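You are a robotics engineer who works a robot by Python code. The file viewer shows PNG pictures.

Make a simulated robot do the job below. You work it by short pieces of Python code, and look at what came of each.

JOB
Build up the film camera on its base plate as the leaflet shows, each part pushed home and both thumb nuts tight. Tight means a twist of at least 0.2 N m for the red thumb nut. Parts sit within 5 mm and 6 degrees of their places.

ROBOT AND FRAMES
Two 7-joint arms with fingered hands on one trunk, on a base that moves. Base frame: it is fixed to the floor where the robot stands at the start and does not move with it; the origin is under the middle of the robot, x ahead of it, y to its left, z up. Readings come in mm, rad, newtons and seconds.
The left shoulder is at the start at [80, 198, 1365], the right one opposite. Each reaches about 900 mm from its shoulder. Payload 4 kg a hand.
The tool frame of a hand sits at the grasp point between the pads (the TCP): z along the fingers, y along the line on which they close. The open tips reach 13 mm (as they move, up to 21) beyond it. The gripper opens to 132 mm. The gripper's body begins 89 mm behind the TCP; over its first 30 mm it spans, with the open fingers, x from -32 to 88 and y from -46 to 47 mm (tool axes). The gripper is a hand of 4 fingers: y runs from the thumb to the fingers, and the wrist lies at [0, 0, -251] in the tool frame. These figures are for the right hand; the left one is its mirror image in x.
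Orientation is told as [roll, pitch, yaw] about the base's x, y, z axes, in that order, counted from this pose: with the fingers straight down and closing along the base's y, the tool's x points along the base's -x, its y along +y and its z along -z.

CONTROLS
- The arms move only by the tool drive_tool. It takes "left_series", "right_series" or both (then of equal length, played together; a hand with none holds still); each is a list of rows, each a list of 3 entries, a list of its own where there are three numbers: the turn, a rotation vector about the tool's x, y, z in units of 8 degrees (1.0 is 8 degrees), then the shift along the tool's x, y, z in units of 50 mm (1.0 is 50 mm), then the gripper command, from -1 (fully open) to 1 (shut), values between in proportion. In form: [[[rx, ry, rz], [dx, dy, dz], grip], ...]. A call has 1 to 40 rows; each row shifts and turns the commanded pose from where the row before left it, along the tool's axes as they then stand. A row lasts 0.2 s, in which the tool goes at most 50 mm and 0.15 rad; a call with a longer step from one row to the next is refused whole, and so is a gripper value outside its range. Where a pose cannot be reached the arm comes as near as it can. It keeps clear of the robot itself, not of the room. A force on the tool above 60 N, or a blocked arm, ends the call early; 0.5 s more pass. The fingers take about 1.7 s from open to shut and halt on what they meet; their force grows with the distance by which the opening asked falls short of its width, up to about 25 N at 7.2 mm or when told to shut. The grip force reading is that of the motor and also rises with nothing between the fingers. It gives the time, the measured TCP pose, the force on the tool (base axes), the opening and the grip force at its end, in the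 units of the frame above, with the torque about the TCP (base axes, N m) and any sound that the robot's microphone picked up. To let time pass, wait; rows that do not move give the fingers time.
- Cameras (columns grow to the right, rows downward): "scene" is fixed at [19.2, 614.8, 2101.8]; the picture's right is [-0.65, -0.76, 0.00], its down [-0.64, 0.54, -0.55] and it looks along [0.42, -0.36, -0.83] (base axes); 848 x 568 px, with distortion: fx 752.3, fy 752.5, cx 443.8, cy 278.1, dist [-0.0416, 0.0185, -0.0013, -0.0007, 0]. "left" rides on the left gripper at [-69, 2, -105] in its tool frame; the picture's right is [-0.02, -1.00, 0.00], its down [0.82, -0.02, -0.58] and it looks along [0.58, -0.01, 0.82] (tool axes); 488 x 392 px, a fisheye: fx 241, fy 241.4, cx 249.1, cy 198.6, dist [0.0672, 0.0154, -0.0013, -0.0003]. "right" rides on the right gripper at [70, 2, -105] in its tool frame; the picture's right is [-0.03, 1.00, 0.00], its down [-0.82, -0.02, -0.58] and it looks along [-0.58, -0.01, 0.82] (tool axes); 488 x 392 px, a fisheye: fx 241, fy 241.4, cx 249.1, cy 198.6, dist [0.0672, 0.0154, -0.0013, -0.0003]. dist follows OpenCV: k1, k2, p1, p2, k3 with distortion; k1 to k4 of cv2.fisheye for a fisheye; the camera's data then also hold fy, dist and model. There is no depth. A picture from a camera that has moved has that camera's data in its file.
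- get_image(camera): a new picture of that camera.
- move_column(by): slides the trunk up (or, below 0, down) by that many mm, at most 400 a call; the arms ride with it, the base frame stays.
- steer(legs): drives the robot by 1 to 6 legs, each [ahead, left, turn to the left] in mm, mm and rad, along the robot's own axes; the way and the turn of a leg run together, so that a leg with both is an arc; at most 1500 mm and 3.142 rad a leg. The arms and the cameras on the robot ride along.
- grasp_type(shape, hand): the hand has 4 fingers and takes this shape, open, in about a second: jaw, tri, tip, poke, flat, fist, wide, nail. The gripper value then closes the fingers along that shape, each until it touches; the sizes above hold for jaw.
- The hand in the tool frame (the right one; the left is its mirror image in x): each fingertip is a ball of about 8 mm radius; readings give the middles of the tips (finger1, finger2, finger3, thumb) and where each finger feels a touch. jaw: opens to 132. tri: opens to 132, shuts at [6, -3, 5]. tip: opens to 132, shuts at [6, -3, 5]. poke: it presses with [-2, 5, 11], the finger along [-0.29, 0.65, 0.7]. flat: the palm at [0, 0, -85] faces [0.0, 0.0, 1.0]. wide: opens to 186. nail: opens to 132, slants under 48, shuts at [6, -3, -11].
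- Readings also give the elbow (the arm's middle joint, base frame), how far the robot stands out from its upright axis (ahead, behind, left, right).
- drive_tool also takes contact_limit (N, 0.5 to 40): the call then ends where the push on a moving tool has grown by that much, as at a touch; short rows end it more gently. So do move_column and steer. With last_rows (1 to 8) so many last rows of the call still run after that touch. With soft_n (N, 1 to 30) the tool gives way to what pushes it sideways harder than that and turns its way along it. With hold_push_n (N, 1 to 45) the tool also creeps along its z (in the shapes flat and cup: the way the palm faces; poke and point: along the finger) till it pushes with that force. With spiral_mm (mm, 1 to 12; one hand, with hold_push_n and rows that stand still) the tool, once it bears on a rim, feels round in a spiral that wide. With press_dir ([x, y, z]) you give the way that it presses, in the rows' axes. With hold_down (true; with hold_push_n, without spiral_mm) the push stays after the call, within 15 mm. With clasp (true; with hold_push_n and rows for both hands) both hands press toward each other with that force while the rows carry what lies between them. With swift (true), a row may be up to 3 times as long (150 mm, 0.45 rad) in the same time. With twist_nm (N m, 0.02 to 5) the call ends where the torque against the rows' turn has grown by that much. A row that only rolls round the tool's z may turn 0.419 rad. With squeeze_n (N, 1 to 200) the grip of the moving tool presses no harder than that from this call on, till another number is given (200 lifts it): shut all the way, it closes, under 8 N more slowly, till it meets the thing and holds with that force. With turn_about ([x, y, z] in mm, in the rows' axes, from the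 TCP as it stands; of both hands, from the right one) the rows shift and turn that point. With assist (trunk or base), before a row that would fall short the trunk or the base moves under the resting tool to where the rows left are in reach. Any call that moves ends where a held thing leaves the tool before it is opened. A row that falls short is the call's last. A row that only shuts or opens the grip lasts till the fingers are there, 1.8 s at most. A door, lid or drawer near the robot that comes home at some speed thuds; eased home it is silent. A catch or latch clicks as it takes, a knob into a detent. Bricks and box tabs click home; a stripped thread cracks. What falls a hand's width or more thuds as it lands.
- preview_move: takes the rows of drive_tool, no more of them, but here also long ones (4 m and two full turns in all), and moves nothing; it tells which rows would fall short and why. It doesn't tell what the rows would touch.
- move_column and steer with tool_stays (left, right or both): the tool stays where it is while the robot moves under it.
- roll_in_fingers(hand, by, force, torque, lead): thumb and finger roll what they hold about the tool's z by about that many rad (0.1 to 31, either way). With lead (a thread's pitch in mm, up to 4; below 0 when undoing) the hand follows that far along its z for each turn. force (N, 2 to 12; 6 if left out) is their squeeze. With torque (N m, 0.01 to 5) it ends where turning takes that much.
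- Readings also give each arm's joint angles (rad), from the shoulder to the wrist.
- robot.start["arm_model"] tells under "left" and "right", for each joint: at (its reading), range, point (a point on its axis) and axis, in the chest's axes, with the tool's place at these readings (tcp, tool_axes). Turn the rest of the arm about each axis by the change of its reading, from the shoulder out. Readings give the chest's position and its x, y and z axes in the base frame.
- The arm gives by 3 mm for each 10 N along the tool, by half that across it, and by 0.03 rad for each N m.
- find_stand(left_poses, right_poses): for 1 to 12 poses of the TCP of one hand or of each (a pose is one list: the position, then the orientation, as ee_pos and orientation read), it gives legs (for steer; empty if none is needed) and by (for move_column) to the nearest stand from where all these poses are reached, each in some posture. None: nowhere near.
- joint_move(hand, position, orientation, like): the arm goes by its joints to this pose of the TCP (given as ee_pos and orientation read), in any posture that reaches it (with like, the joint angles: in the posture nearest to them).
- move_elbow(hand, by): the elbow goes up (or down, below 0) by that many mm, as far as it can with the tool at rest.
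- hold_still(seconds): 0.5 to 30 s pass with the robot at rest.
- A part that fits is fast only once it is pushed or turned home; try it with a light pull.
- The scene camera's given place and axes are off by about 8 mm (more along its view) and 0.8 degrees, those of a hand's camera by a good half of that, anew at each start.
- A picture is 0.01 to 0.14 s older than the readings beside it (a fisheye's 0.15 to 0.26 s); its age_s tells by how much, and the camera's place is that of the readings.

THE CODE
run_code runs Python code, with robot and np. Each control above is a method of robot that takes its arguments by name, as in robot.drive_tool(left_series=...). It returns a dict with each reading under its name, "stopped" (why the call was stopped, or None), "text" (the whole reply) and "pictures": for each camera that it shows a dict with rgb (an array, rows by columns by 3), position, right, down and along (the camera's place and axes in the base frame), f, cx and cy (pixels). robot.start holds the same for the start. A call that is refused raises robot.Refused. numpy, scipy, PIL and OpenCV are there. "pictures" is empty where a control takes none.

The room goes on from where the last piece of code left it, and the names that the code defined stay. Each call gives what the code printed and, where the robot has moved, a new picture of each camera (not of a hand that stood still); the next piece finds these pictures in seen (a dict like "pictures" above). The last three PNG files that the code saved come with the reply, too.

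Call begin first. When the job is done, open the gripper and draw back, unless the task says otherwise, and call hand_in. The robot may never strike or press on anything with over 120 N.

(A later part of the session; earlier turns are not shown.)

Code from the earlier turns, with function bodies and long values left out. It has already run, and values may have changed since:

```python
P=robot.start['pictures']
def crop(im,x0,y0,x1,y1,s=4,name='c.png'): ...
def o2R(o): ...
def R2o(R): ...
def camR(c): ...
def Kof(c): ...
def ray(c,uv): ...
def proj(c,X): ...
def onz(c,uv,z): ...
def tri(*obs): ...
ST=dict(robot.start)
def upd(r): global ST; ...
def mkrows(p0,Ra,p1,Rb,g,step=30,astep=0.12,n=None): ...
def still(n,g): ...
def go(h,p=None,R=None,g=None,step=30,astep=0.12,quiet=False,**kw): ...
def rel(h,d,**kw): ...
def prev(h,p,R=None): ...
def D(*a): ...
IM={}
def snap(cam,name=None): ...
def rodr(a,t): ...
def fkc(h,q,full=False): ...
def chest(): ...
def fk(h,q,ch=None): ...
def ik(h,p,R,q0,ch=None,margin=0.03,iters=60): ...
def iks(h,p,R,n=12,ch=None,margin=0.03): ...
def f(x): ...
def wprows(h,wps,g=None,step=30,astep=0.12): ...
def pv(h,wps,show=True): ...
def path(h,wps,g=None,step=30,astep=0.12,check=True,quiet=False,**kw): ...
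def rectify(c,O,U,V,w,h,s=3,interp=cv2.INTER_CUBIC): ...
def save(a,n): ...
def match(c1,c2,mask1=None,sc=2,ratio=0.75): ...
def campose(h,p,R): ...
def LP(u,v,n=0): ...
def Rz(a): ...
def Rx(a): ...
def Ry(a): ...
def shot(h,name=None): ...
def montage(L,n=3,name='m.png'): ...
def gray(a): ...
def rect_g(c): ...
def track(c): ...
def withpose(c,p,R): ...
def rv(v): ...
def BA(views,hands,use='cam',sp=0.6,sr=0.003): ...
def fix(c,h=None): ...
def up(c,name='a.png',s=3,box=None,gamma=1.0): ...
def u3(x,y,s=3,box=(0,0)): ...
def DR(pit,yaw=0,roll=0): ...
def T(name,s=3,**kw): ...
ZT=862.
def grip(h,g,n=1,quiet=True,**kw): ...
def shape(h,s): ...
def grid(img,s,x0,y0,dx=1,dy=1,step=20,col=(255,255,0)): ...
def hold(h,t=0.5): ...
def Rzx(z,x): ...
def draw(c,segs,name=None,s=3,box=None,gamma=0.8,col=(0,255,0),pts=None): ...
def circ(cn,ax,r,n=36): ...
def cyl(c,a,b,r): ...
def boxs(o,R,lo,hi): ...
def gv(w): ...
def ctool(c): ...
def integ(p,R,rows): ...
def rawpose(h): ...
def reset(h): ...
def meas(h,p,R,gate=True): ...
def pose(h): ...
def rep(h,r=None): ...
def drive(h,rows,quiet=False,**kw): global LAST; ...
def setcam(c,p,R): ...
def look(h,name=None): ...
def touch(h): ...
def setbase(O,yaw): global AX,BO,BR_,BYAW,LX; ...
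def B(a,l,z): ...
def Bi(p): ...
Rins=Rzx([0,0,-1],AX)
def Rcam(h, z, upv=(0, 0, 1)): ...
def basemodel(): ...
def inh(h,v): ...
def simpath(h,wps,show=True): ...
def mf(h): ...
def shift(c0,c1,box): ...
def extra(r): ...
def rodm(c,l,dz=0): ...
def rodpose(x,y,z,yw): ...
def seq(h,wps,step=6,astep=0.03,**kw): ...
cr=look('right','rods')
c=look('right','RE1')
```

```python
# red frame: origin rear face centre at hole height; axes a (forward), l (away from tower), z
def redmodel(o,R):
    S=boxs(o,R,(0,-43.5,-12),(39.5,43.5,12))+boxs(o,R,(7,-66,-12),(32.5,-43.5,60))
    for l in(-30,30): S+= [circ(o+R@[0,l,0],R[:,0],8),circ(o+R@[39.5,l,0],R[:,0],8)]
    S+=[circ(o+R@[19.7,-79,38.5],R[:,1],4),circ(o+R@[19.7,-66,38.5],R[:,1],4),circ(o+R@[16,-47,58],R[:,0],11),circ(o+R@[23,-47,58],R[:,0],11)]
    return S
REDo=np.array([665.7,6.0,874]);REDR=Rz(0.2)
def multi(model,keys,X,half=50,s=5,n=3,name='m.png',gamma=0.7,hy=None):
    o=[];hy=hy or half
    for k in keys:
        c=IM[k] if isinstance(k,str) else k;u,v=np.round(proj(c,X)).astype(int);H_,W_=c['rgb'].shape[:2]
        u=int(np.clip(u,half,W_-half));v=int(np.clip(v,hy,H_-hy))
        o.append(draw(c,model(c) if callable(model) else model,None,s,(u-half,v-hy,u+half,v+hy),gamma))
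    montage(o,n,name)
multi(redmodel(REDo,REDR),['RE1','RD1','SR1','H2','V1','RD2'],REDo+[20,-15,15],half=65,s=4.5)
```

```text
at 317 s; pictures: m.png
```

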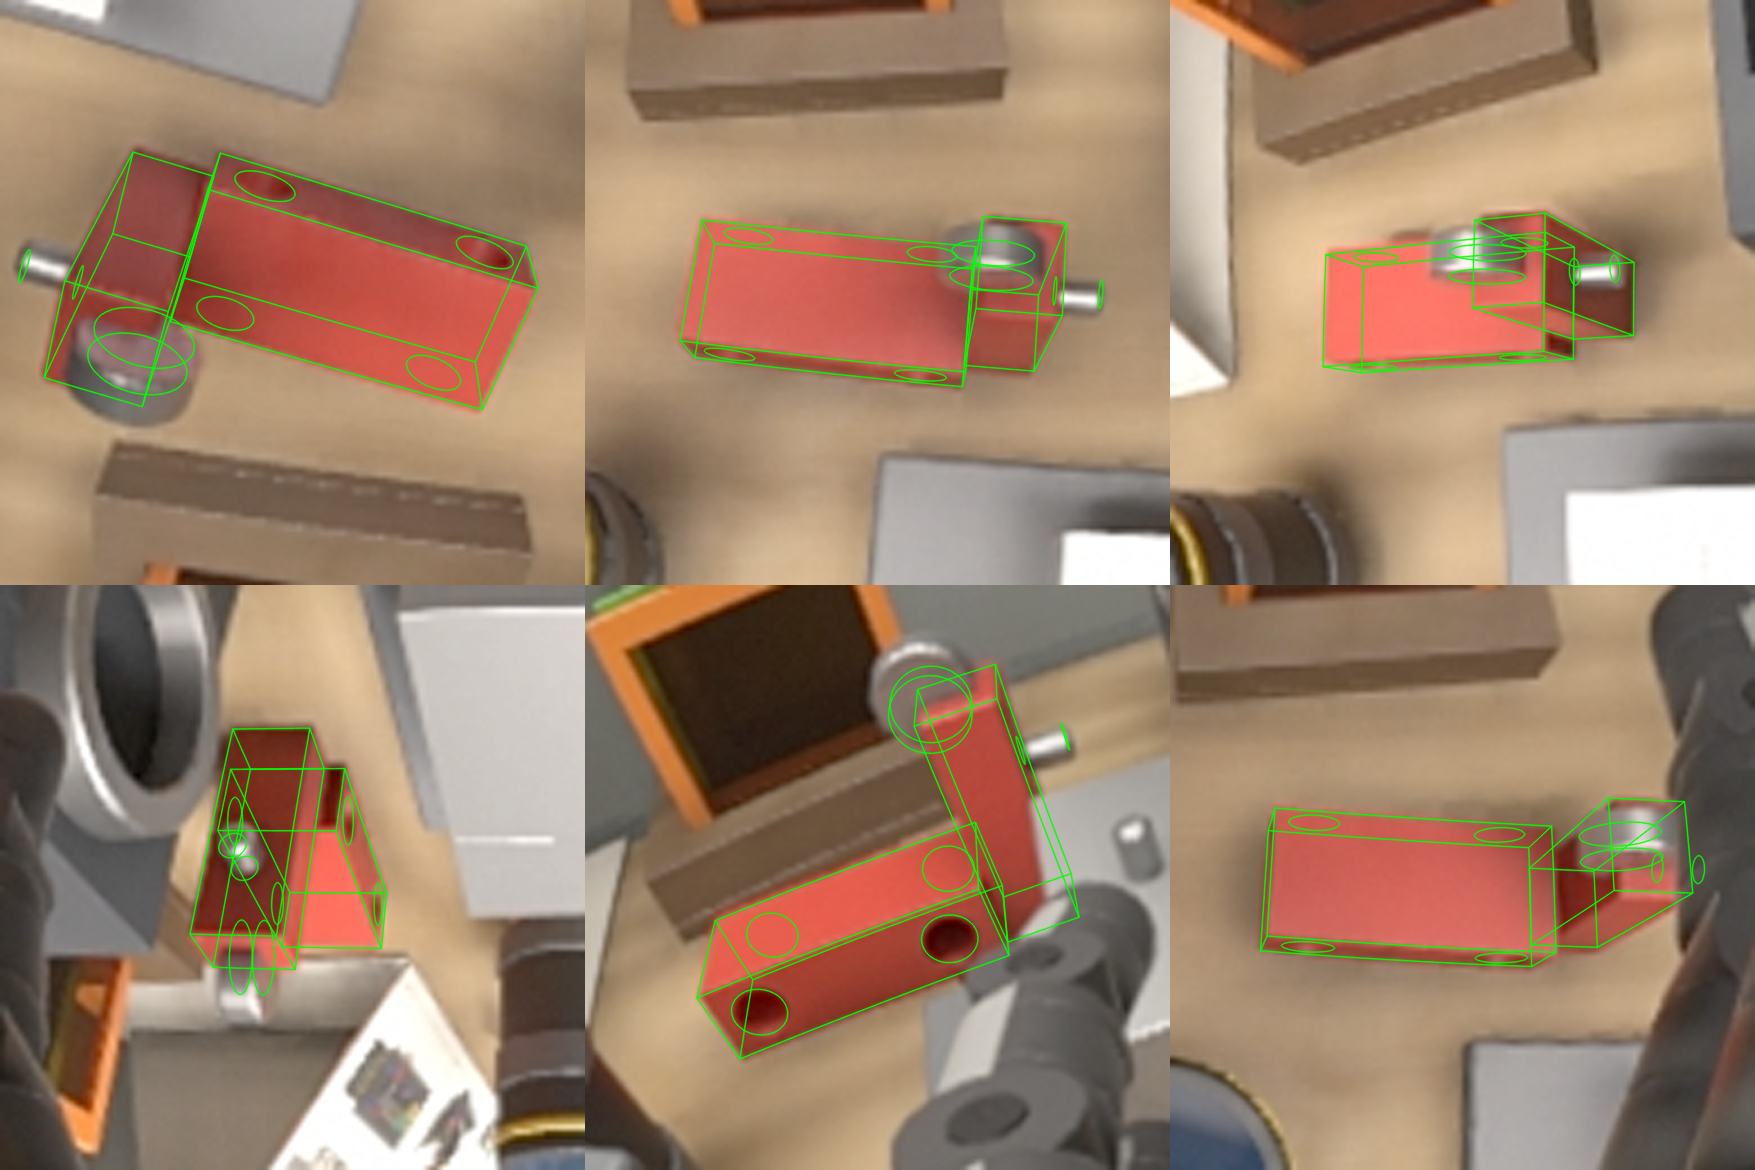

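```python
def reach(h,poses,dzs=(0,-50,-100,-150,-200,-250,-300),dxy=(0,0)):
    c,C=chest()
    for dz in dzs:
        o=[]
        for p,R in poses:
            Q=iks(h,p,R,5,(c+[dxy[0],dxy[1],dz],C),margin=0.08);o.append(len(Q))
        print(round(c[2]+dz),o)
poses=[((686,6,888),D(0,0,90)),((686,6,1000),D(0,0,90)),(B(200,0,930),D(0,0,0)),(B(20,0,930),D(0,0,0))]
reach('right',poses)
def fs(h,poses):
    r=robot.find_stand(**{h+'_poses':[list(map(float,p))+R2o(R).tolist() for p,R in poses]});print(r['text'])
fs('right',poses)
print(ST['chest position'])
```

```text
1424 [0, 0, 3, 2]
1374 [0, 5, 3, 2]
1324 [0, 2, 4, 4]
1274 [0, 1, 3, 1]
1224 [2, 1, 4, 3]
1174 [3, 3, 4, 2]
1124 [1, 0, 4, 0]
legs: [[150.0, 75.0, 0.0]]
by: -100.0
[4.4, 1.2, 1423.9]
at 317 s; pictures: scene
```

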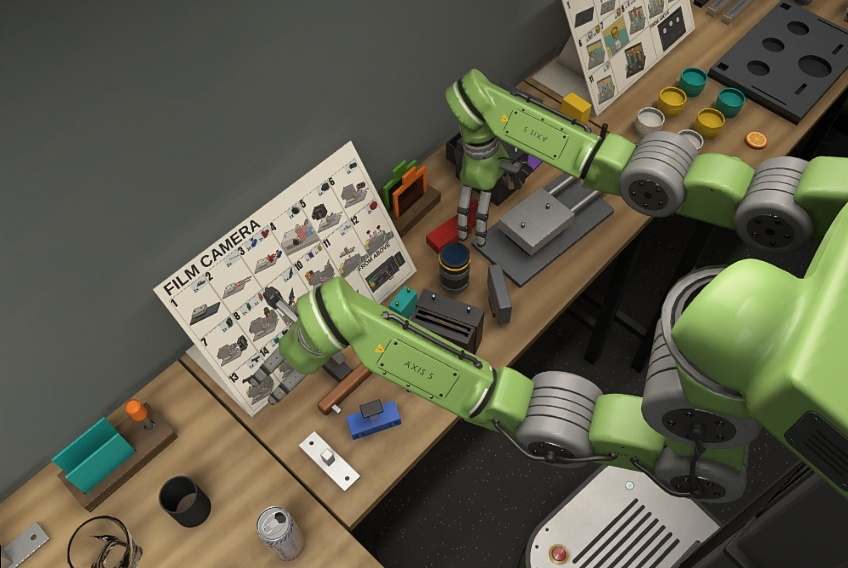

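```python
LPARK=Rcam('left',[0.7,0.6,-0.35])
path('left',[((520,560,1170),Rcam('left',[0.5,0.3,-0.75])),((470,620,1200),LPARK)],astep=0.1)
path('right',[((560,-120,1060),D(0,0,20))])
c=look('right');up(c,'a.png',2,gamma=0.5)
up(IM['SR1'],'b.png',3,(100,290,350,392),gamma=0.5)
print(tri((IM['SR1'],u3(778,945)),(IM['SR0'],u3(820,965))))
print(tri((IM['SR1'],u3(778,945)),(IM['SR2'],u3(673,899))))
up(P['right'],'c.png',2.5,gamma=0.4)
```

```text
left t 319.9 p [ 469.7  620.7 1199.3] z [0.709, 0.608, -0.356] x [-0.27, -0.233, -0.934] F [-0.1  0.6  0.4] T [-0.01  0.04 -0.03] open 131.9 gf 0.0 stop None
right t 321.2 p [ 560.1 -120.2 1060.3] z [-0.0, 0.004, -1.0] x [-0.938, -0.347, -0.001] F [ 0.1 -0.2  0. ] T [0.   0.01 0.01] open 131.5 gf 0.0 stop None
(array([ 104.22, -199.41,  260.18]), [[-0.1, 2.4], [0.4, -2.3]])
(array([ 111.59, -200.38,  256.68]), [[0.1, 0.4], [-0.1, -0.4]])
at 322 s; pictures: scene, right, left, a.png, b.png, c.png
```

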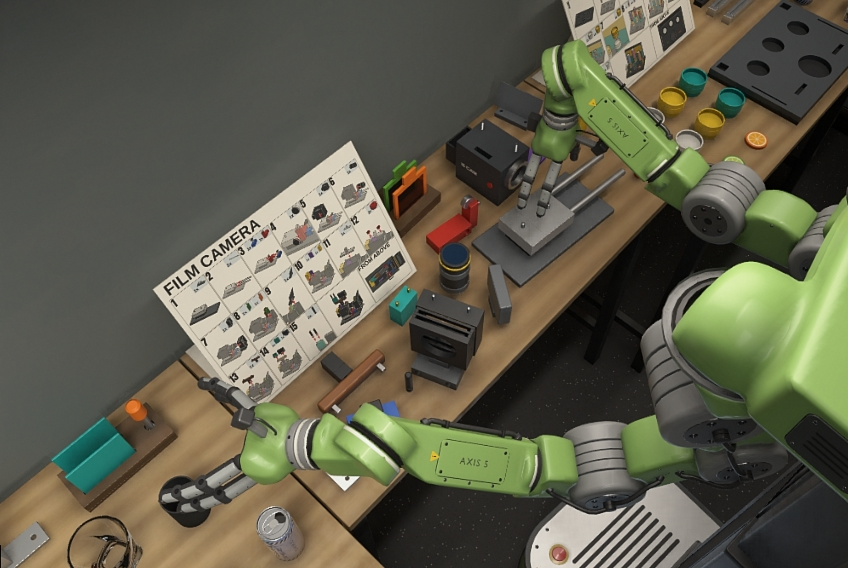

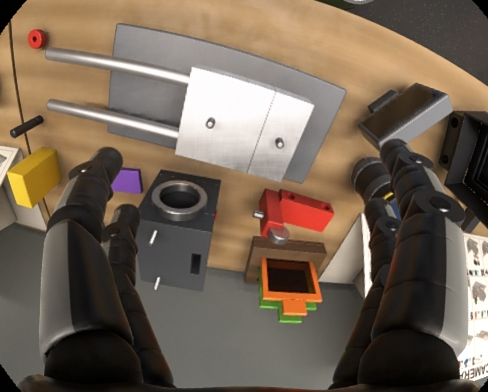

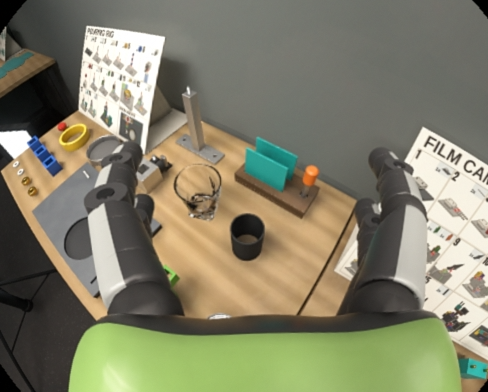

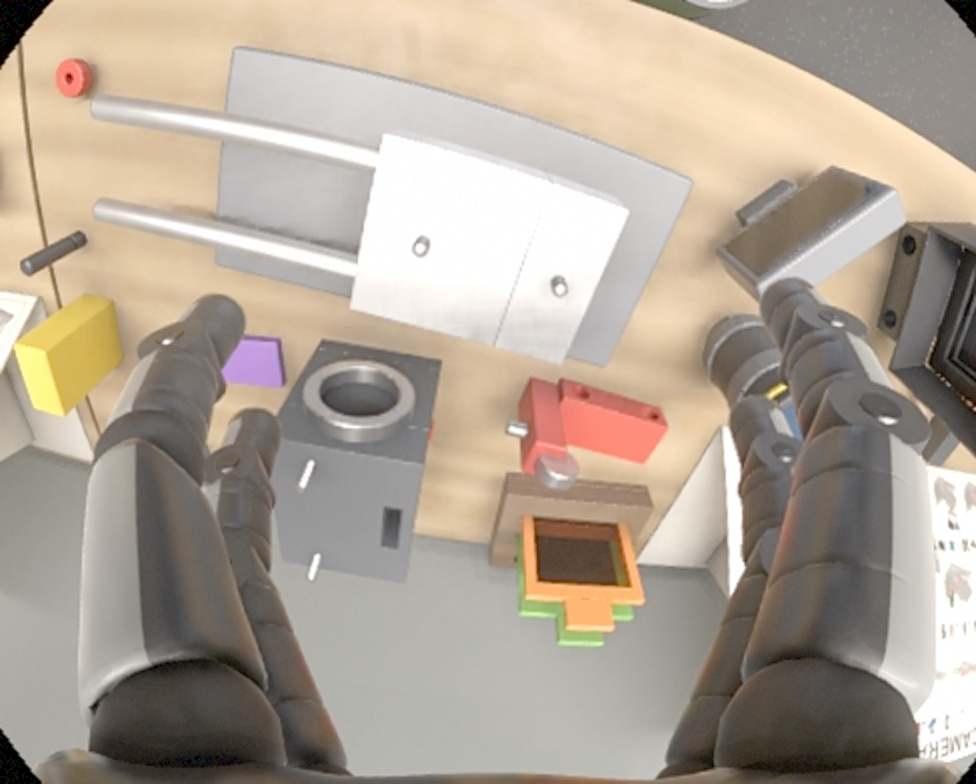

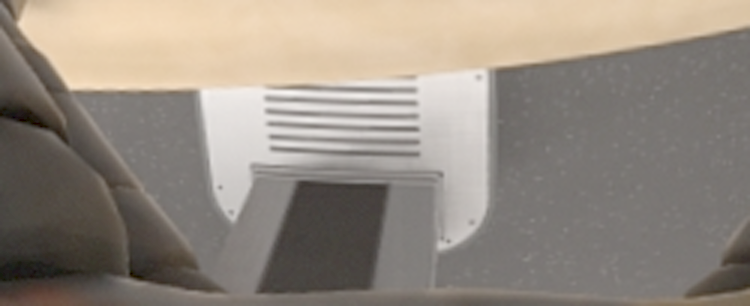

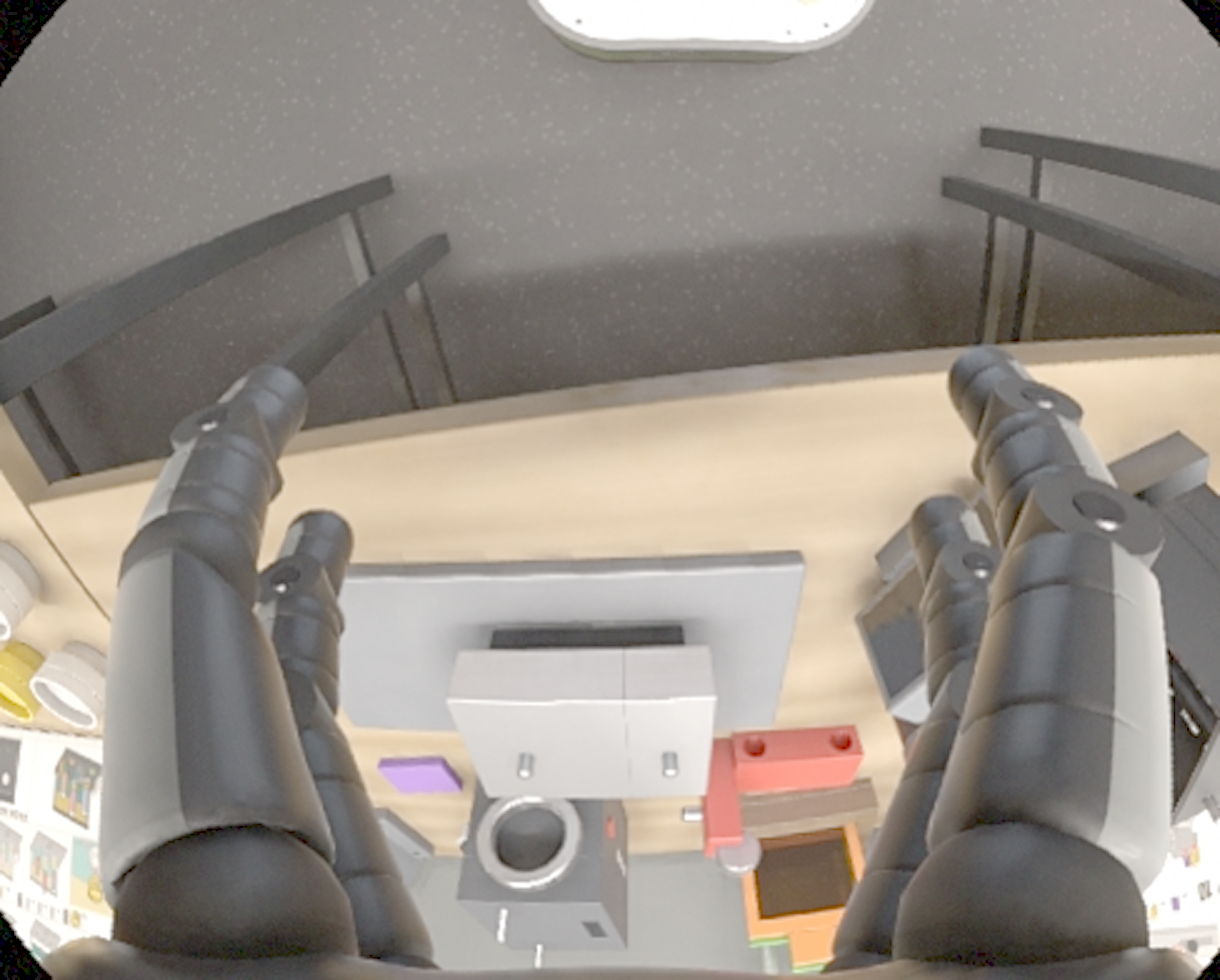

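```python
print('legs',onz(P['right'],np.array([(390,185),(446,243),(944,187),(982,137)])/2.5,0))
def steer(legs,**kw):
    r=upd(robot.steer(legs=legs,**kw));extra(r);reset('left');reset('right');print('base',ST['robot x, y, heading'],'chest',ST['chest position'],'stop',r['stopped']);rep('left');rep('right');return r
def column(by,**kw):
    r=upd(robot.move_column(by=by,**kw));extra(r);reset('left');reset('right');print('chest',ST['chest position'],'stop',r['stopped']);rep('left');rep('right');return r
steer([[120,0,0]])
column(-110,tool_stays='both')
path('right',[((640,-100,1030),D(0,0,70))])
cr=look('right');draw(cr,basemodel()+rodm(cr,30)+rodm(cr,-30)+redmodel(REDo,REDR),'a.png',3)
```

```text
legs [[ 392.64 -513.88    0.  ]
 [ 508.06 -424.88    0.  ]
 [ 403.09  483.06    0.  ]
 [ 303.78  546.44    0.  ]]
base [125.4, -0.2, 0.001] chest [128.4, 0.8, 1421.5] stop None
left t 323.7 p [ 595.7  619.3 1197.6] z [0.709, 0.608, -0.359] x [-0.272, -0.234, -0.933] F [ 0.1 -0.1  0.1] T [ 0.   -0.01 -0.01] open 131.9 gf 0.0 stop None
right t 323.7 p [ 683.8 -121.4 1058.9] z [-0.004, 0.002, -1.0] x [-0.938, -0.347, 0.003] F [ 0.2 -0.1 -0.9] T [0.02 0.   0.  ] open 131.5 gf 0.0 stop None
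   >> right hand out of reach, approached as far as the arm can: row 1
chest [126.1, 1.0, 1393.3] stop None
left t 326.4 p [ 594.2  618.9 1200.3] z [0.709, 0.608, -0.357] x [-0.27, -0.234, -0.934] F [-1.1 -0.3 -0.1] T [-0.01  0.   -0.01] open 131.9 gf 0.0 stop None
right t 326.4 p [ 683.5 -121.3 1061.9] z [-0.001, 0.004, -1.0] x [-0.938, -0.348, -0.0] F [-0.2  0.8  0.1] T [-0.06  0.02  0.02] open 131.5 gf 0.0 stop None
right t 328.5 p [ 639.6 -100.1 1030.1] z [0.001, 0.001, -1.0] x [-0.341, -0.94, -0.002] F [-0.3  0.2 -0.6] T [-0.01 -0.01  0.01] open 131.5 gf 0.1 stop None
at 329 s; pictures: scene, right, left, a.png
```

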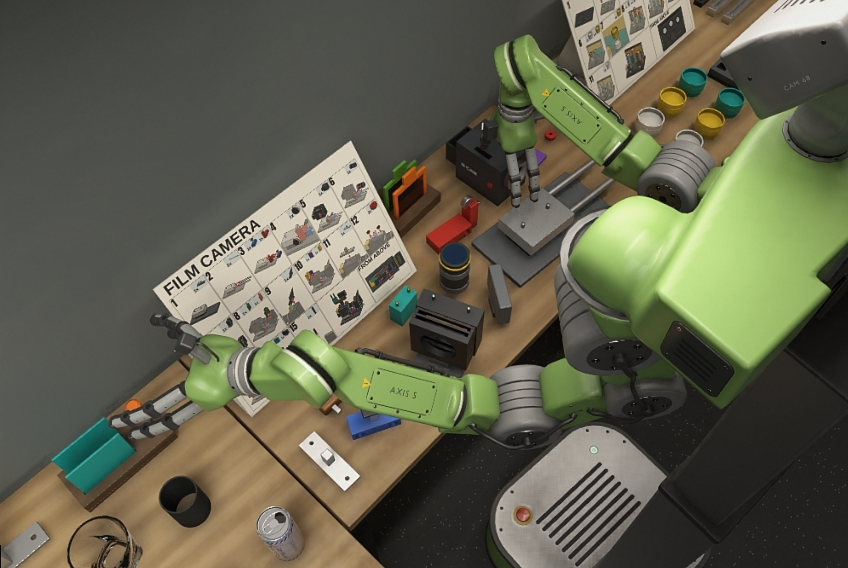

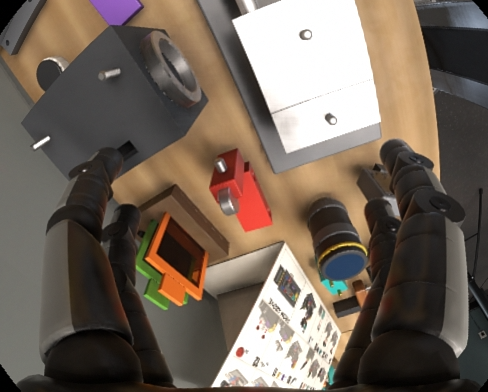

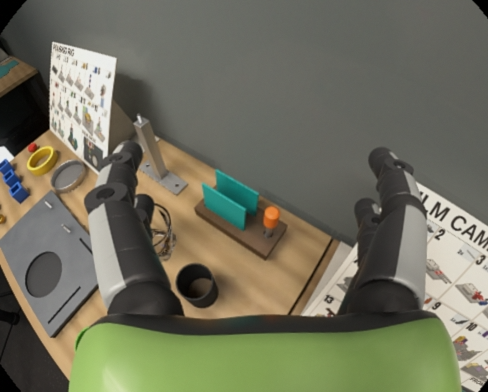

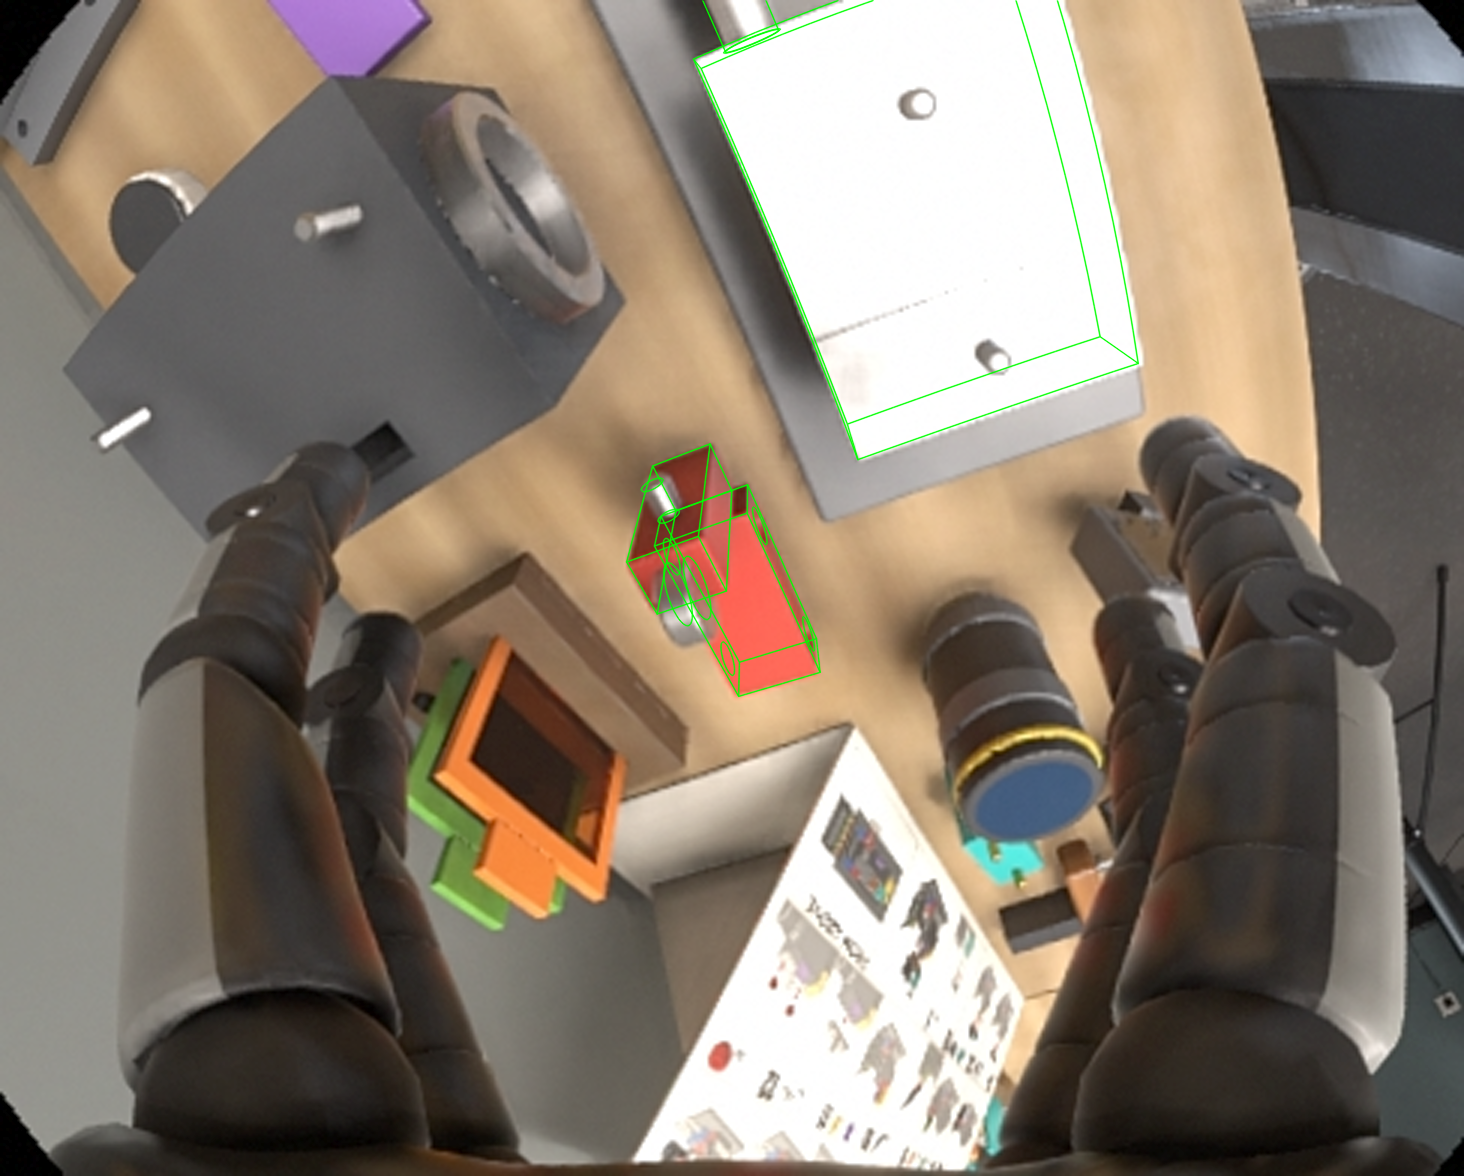

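```python
Rg=Rzx([0,0,-1],-REDR[:,1]);tg=REDo+REDR@[19.8,0,14.0]
print(pv('right',[(tg+[0,0,110],Rg),(tg,Rg)]))
path('right',[(tg+[0,0,110],Rg),(tg+[0,0,30],Rg,15)],g=gv(58))
cr=look('right');print(ST['right_joint angles']);draw(cr,redmodel(REDo,REDR),'a.png',3)
```

```text
preview 6 ['every row is in reach']
True
right t 331.7 p [685.9   6.3 917.2] z [0.0, -0.001, -1.0] x [0.002, -1.0, 0.001] F [ 0.3  0.1 -0.5] T [ 0.02 -0.01 -0.02] open 57.4 gf 0.1 stop None
[-0.398, 0.302, 0.747, 0.583, 2.482, 1.995, -0.258]
at 332 s; pictures: scene, right, a.png
```

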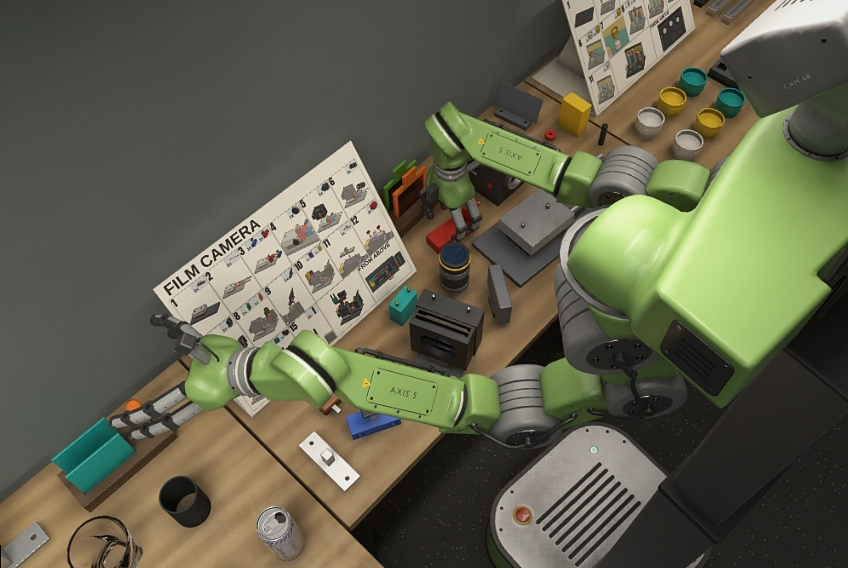

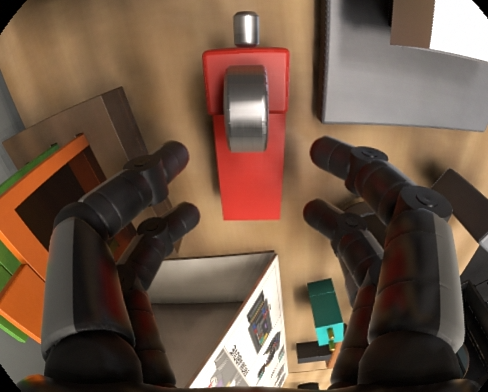

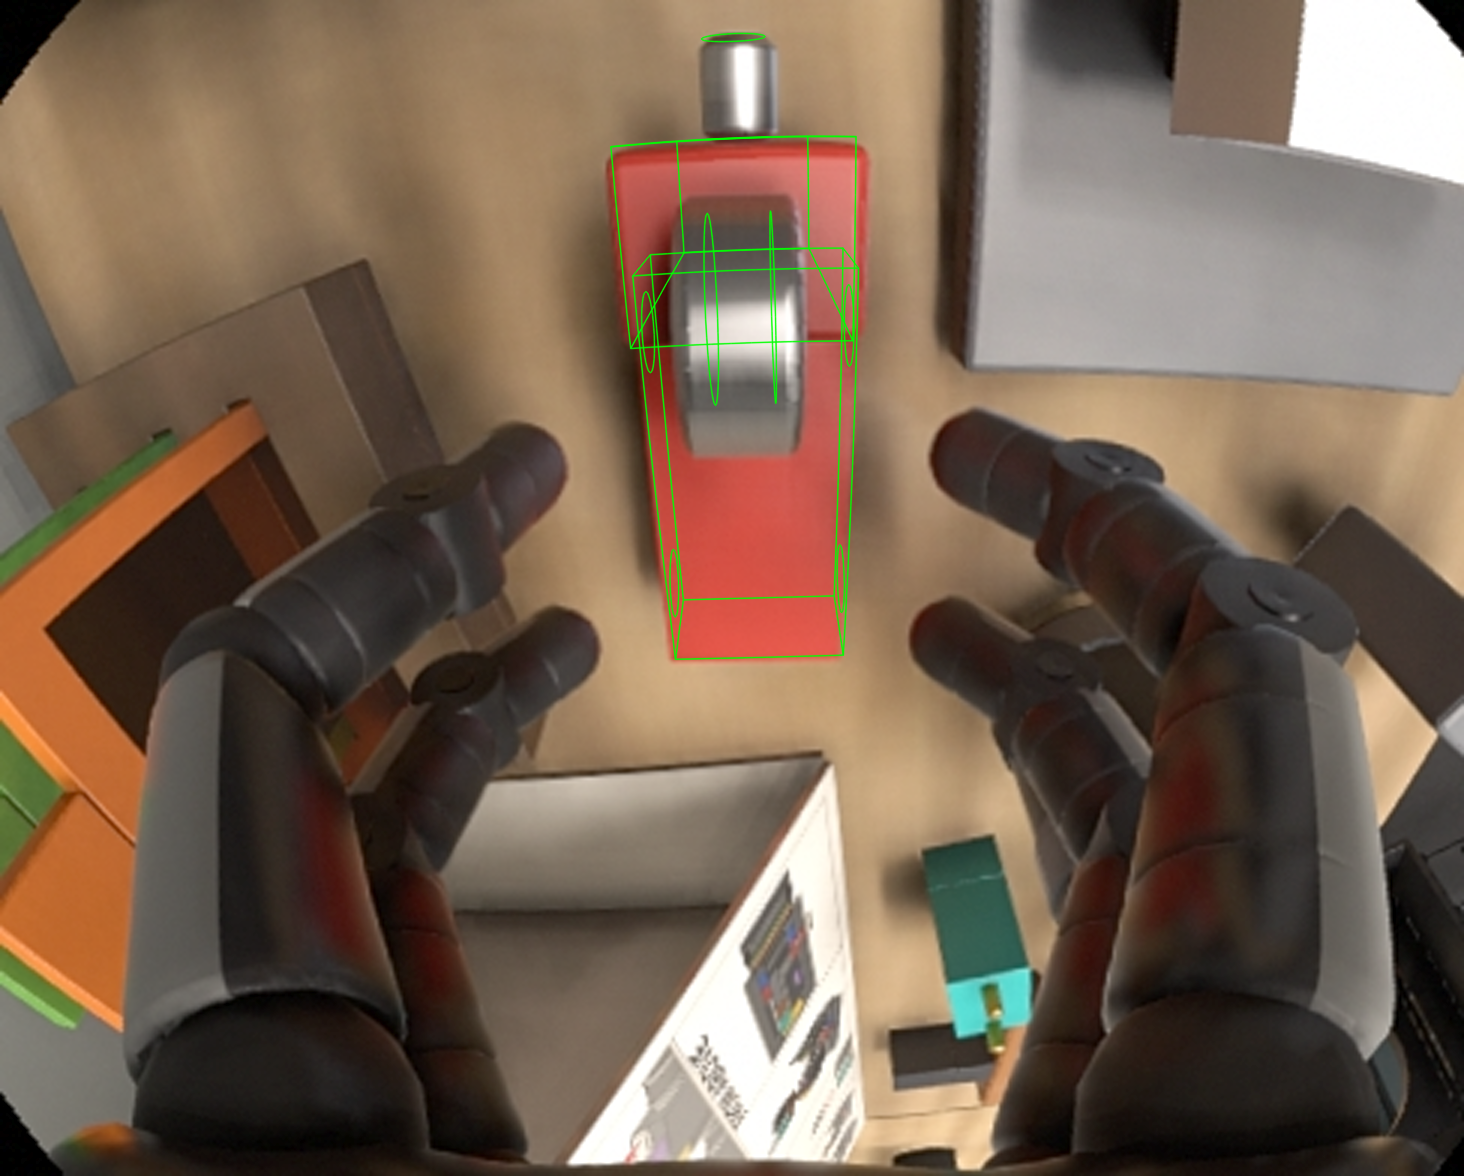

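```python
go('right',tg+[-0.3,0,-5],Rg,step=10,contact_limit=3)
rel('right',[0,0,-14],step=1.5,contact_limit=2.5);mf('right');print(touch('right'))
ZC=pose('right')[0][2]
```

```text
right t 333.9 p [685.4   6.1 883. ] z [-0.0, -0.0, -1.0] x [0.003, -1.0, 0.0] F [0.7 0.1 0.2] T [-0.03  0.04 -0.02] open 57.4 gf 0.2 stop None
right t 336.1 p [684.6   6.  874.4] z [-0.001, -0.002, -1.0] x [0.002, -1.0, 0.002] F [1.5 0.9 0.8] T [ 0.    0.   -0.03] open 57.4 gf 0.1 stop stopped in row 8 (right hand): the force on the tool changed by as much as was asked; the commanded pose now lies on the row's line, as far along as the tool got
meanF [1.52 1.97 0.59] T [-0.02  0.02 -0.04] B [-189.3  112.8  874.4]
{'right_touch': [[20.4, 43.3, 7.7], None, None, None]}
at 337 s; pictures: scene, right
```

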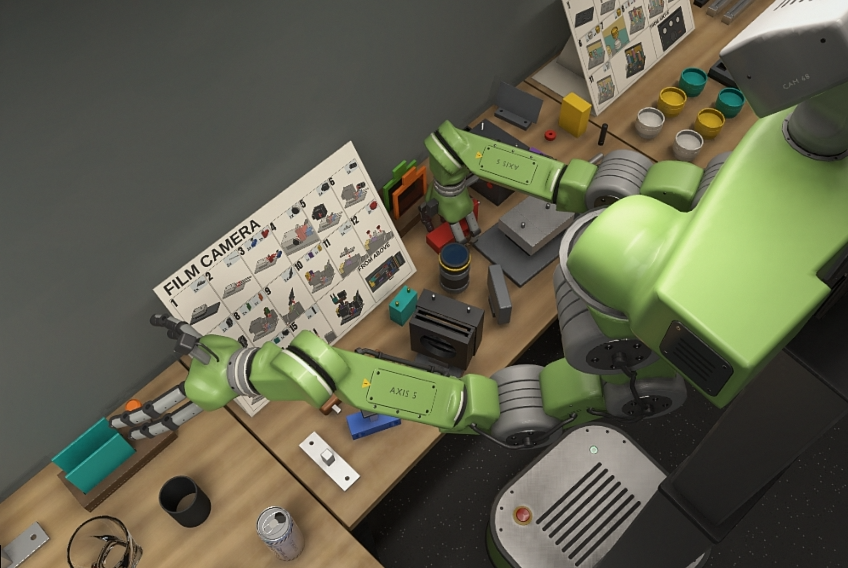

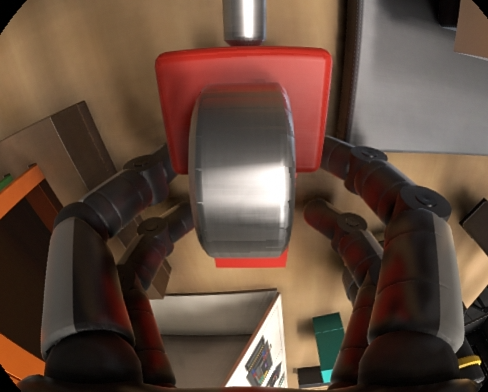

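```python
rel('right',[4,0,3],step=5)
rel('right',[0,0,-9],step=1,contact_limit=2.5);mf('right');print(touch('right'),pose('right')[0])
```

```text
right t 337.1 p [688.6   6.1 877.4] z [0.0, -0.002, -1.0] x [0.002, -1.0, 0.002] F [-0.8  1.5 -0.3] T [ 0.04  0.   -0.06] open 58.2 gf 0.1 stop None
right t 338.9 p [688.8   5.1 874.4] z [-0.001, -0.002, -1.0] x [0.002, -1.0, 0.002] F [-0.4  1.9  0.7] T [ 0.   -0.02 -0.04] open 57.7 gf 0.1 stop stopped in row 7 (right hand): the force on the tool changed by as much as was asked; the commanded pose now lies on the row's line, as far along as the tool got
meanF [-0.27  0.43  0.06] T [-0.01 -0.01 -0.05] B [-188.3  117.   874.4]
{'right_touch': [[19.8, 48.3, 2.1], None, None, None]} [688.8    5.11 874.37]
at 339 s; pictures: scene, right
```

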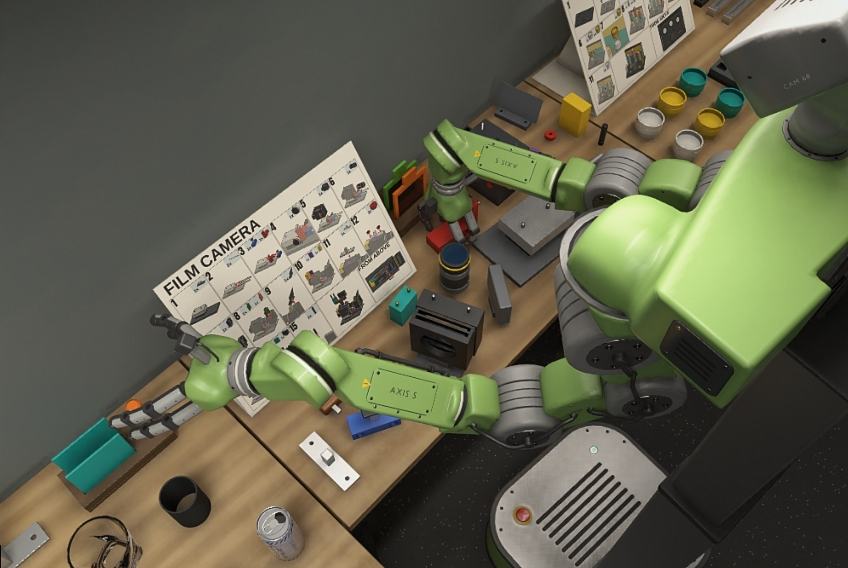

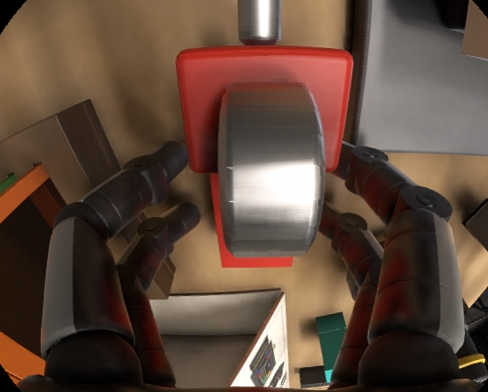

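```python
rel('right',[0,0,8],quiet=True)
go('right',tg+[-0.3,0,-0.3],Rg,step=5)
grip('right',1,n=2,quiet=False);print(touch('right'),ST['right_fingertips'])
cr=look('right');pG,RG=pose('right');HOLD=(RG.T@(REDo-pG),RG.T@REDR);print(HOLD)
rel('right',[0,0,25],step=5);print(touch('right'));mf('right')
def held(h,H):
    p,R=pose(h);return p+R@H[0],R@H[1]
c2=look('right');montage([draw(cr,redmodel(REDo,REDR),None,2),draw(c2,redmodel(*held('right',HOLD)),None,2)],2)
```

```text
right t 341.0 p [685.4   6.3 887.5] z [-0.0, -0.001, -1.0] x [0.003, -1.0, 0.001] F [ 1.2 -0.4  0.1] T [ 0.01 -0.04 -0.02] open 57.6 gf 0.1 stop None
right t 342.6 p [685.8   6.4 887. ] z [-0.001, -0.001, -1.0] x [0.003, -1.0, 0.001] F [0.6 0.1 0.7] T [-0.01  0.03  0.02] open 34.7 gf 24.8 stop None
{'right_touch': [[17.5, 20.9, 5.8], [-18.3, 20.5, 5.2], [-17.3, -19.2, 5.3], [18.1, -18.1, 4.8]]} [[17.8, 24.3, 5.1], [-18.1, 25.1, 4.8], [-18.2, -25.0, 5.5], [18.9, -24.1, 5.3]]
(array([ 0.21, 20.22, 12.88]), array([[-0., -1.,  0.],
       [-1.,  0.,  0.],
       [-0., -0., -1.]]))
right t 344.4 p [685.5   6.3 912. ] z [0.0, -0.001, -1.0] x [0.003, -1.0, 0.001] F [-1.2  0.  -2.5] T [ 0.07 -0.01  0.02] open 34.7 gf 24.8 stop None
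{'right_touch': [[18.0, 20.8, 5.4], [-17.8, 20.5, 4.8], [-17.9, -19.8, 4.2], [17.3, -19.2, 5.2]]}
meanF [-0.19 -0.38 -2.99] T [ 0.08 -0.03 -0.03] B [-189.5  113.7  912. ]
at 345 s; pictures: scene, right, m.png
```

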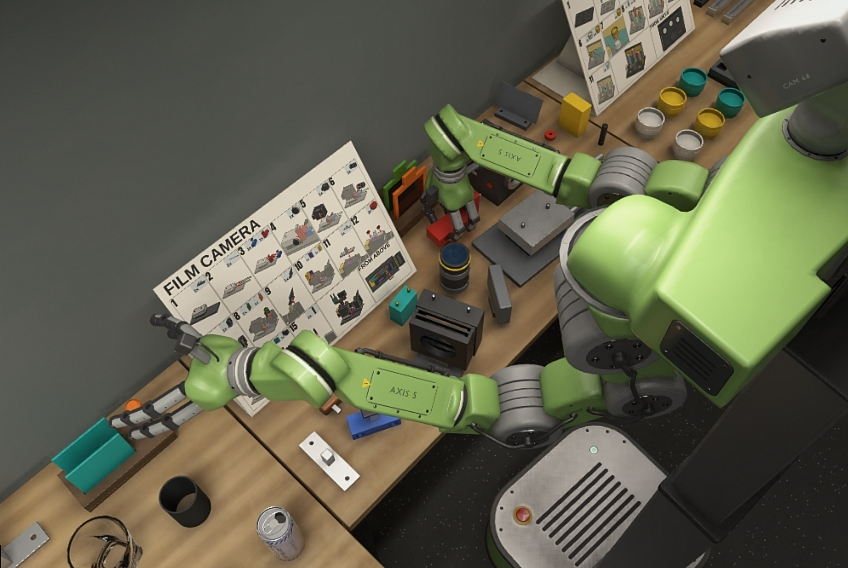

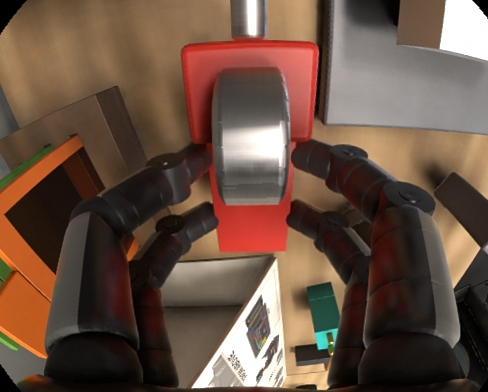

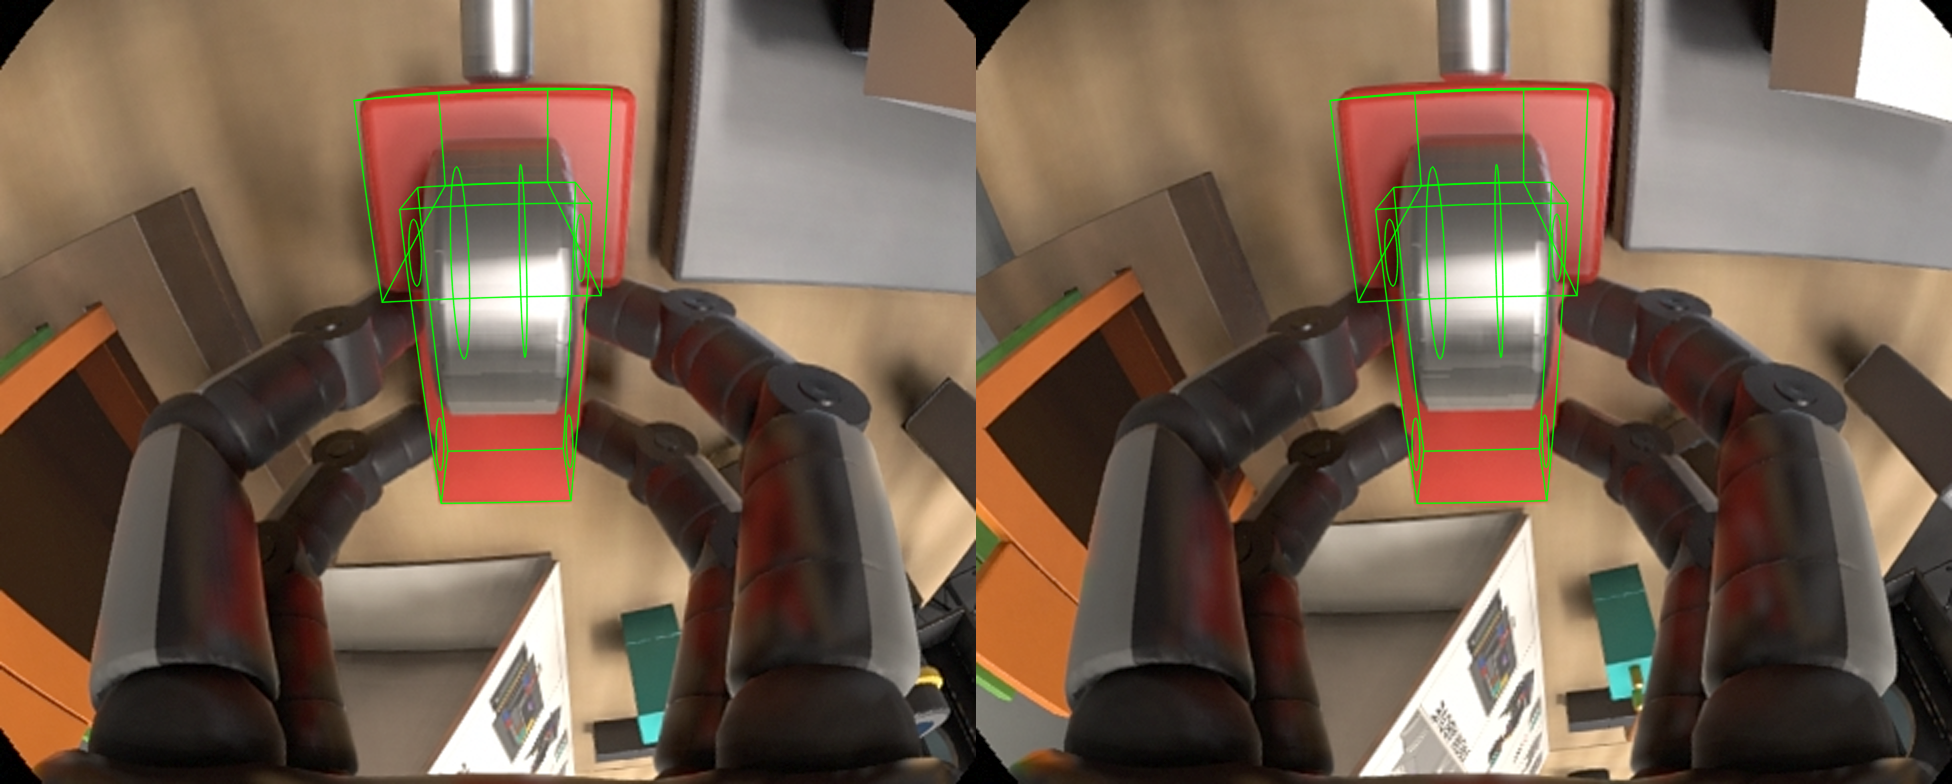

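```python
def toolfor(H,o,Ro):
    R=Ro@H[1].T;return np.array(o)-R@H[0],R
pI,RI=toolfor(HOLD,B(200,0,914.2),BR_)
path('right',[((670,0,1000),Rg),((600,-80,1010),D(0,0,45)),(pI+[0,0,70],RI)],astep=0.09,step=25)
go('right',pI,RI,step=12,contact_limit=4)
cr=look('right');draw(cr,basemodel()+rodm(cr,30)+rodm(cr,-30)+redmodel(*held('right',HOLD)),'a.png',3)
Rv2=Rcam('left',[0.6,-0.78,-0.2])
LIN=[((650,400,1150),Rcam('left',[0.75,0.1,-0.6])),((660,100,1120),Rcam('left',[0.65,-0.35,-0.65])),((560,-130,1050),Rcam('left',[0.6,-0.7,-0.4])),((470,-220,980),Rv2)]
simpath('left',LIN);pv('left',LIN)
```

```text
right t 351.8 p [ 580.1 -405.7  996.5] z [0.001, 0.002, -1.0] x [-1.0, -0.02, -0.001] F [-0.1  0.  -2.9] T [ 0.02 -0.06  0.01] open 34.6 gf 25.1 stop None
right t 355.1 p [ 580.4 -405.6  927.5] z [0.0, 0.001, -1.0] x [-1.0, -0.02, -0.0] F [ 0.6 -0.6 -2.8] T [-0.02 -0.06 -0.02] open 34.6 gf 24.5 stop None
q [ 0.62 -0.6   1.27  1.52  0.87 -1.64  1.67] err 0.0 0.00 j3 [ 127.  142. 1265.] j4 [ 236.  219. 1157.] wrist [ 455.  374. 1306.]
q [-0.03 -0.68  1.25  1.58  0.84 -1.63  1.66] err 0.0 0.00 j3 [  98.  200. 1274.] j4 [ 218.  197. 1151.] wrist [ 494.  189. 1286.]
q [-0.64 -0.7   0.84  1.67  0.54 -0.79  1.42] err 0.0 0.00 j3 [ 117.  261. 1276.] j4 [ 164.  226. 1115.] wrist [ 410.   45. 1150.]
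q [-1.09 -0.45  0.35  1.61 -0.79 -0.26  2.52] err 0.0 0.00 j3 [ 171.  261. 1253.] j4 [ 180.  244. 1082.] wrist [ 320.  -25. 1030.]
preview 23 ['every row is in reach']
at 356 s; pictures: scene, right, a.png
```

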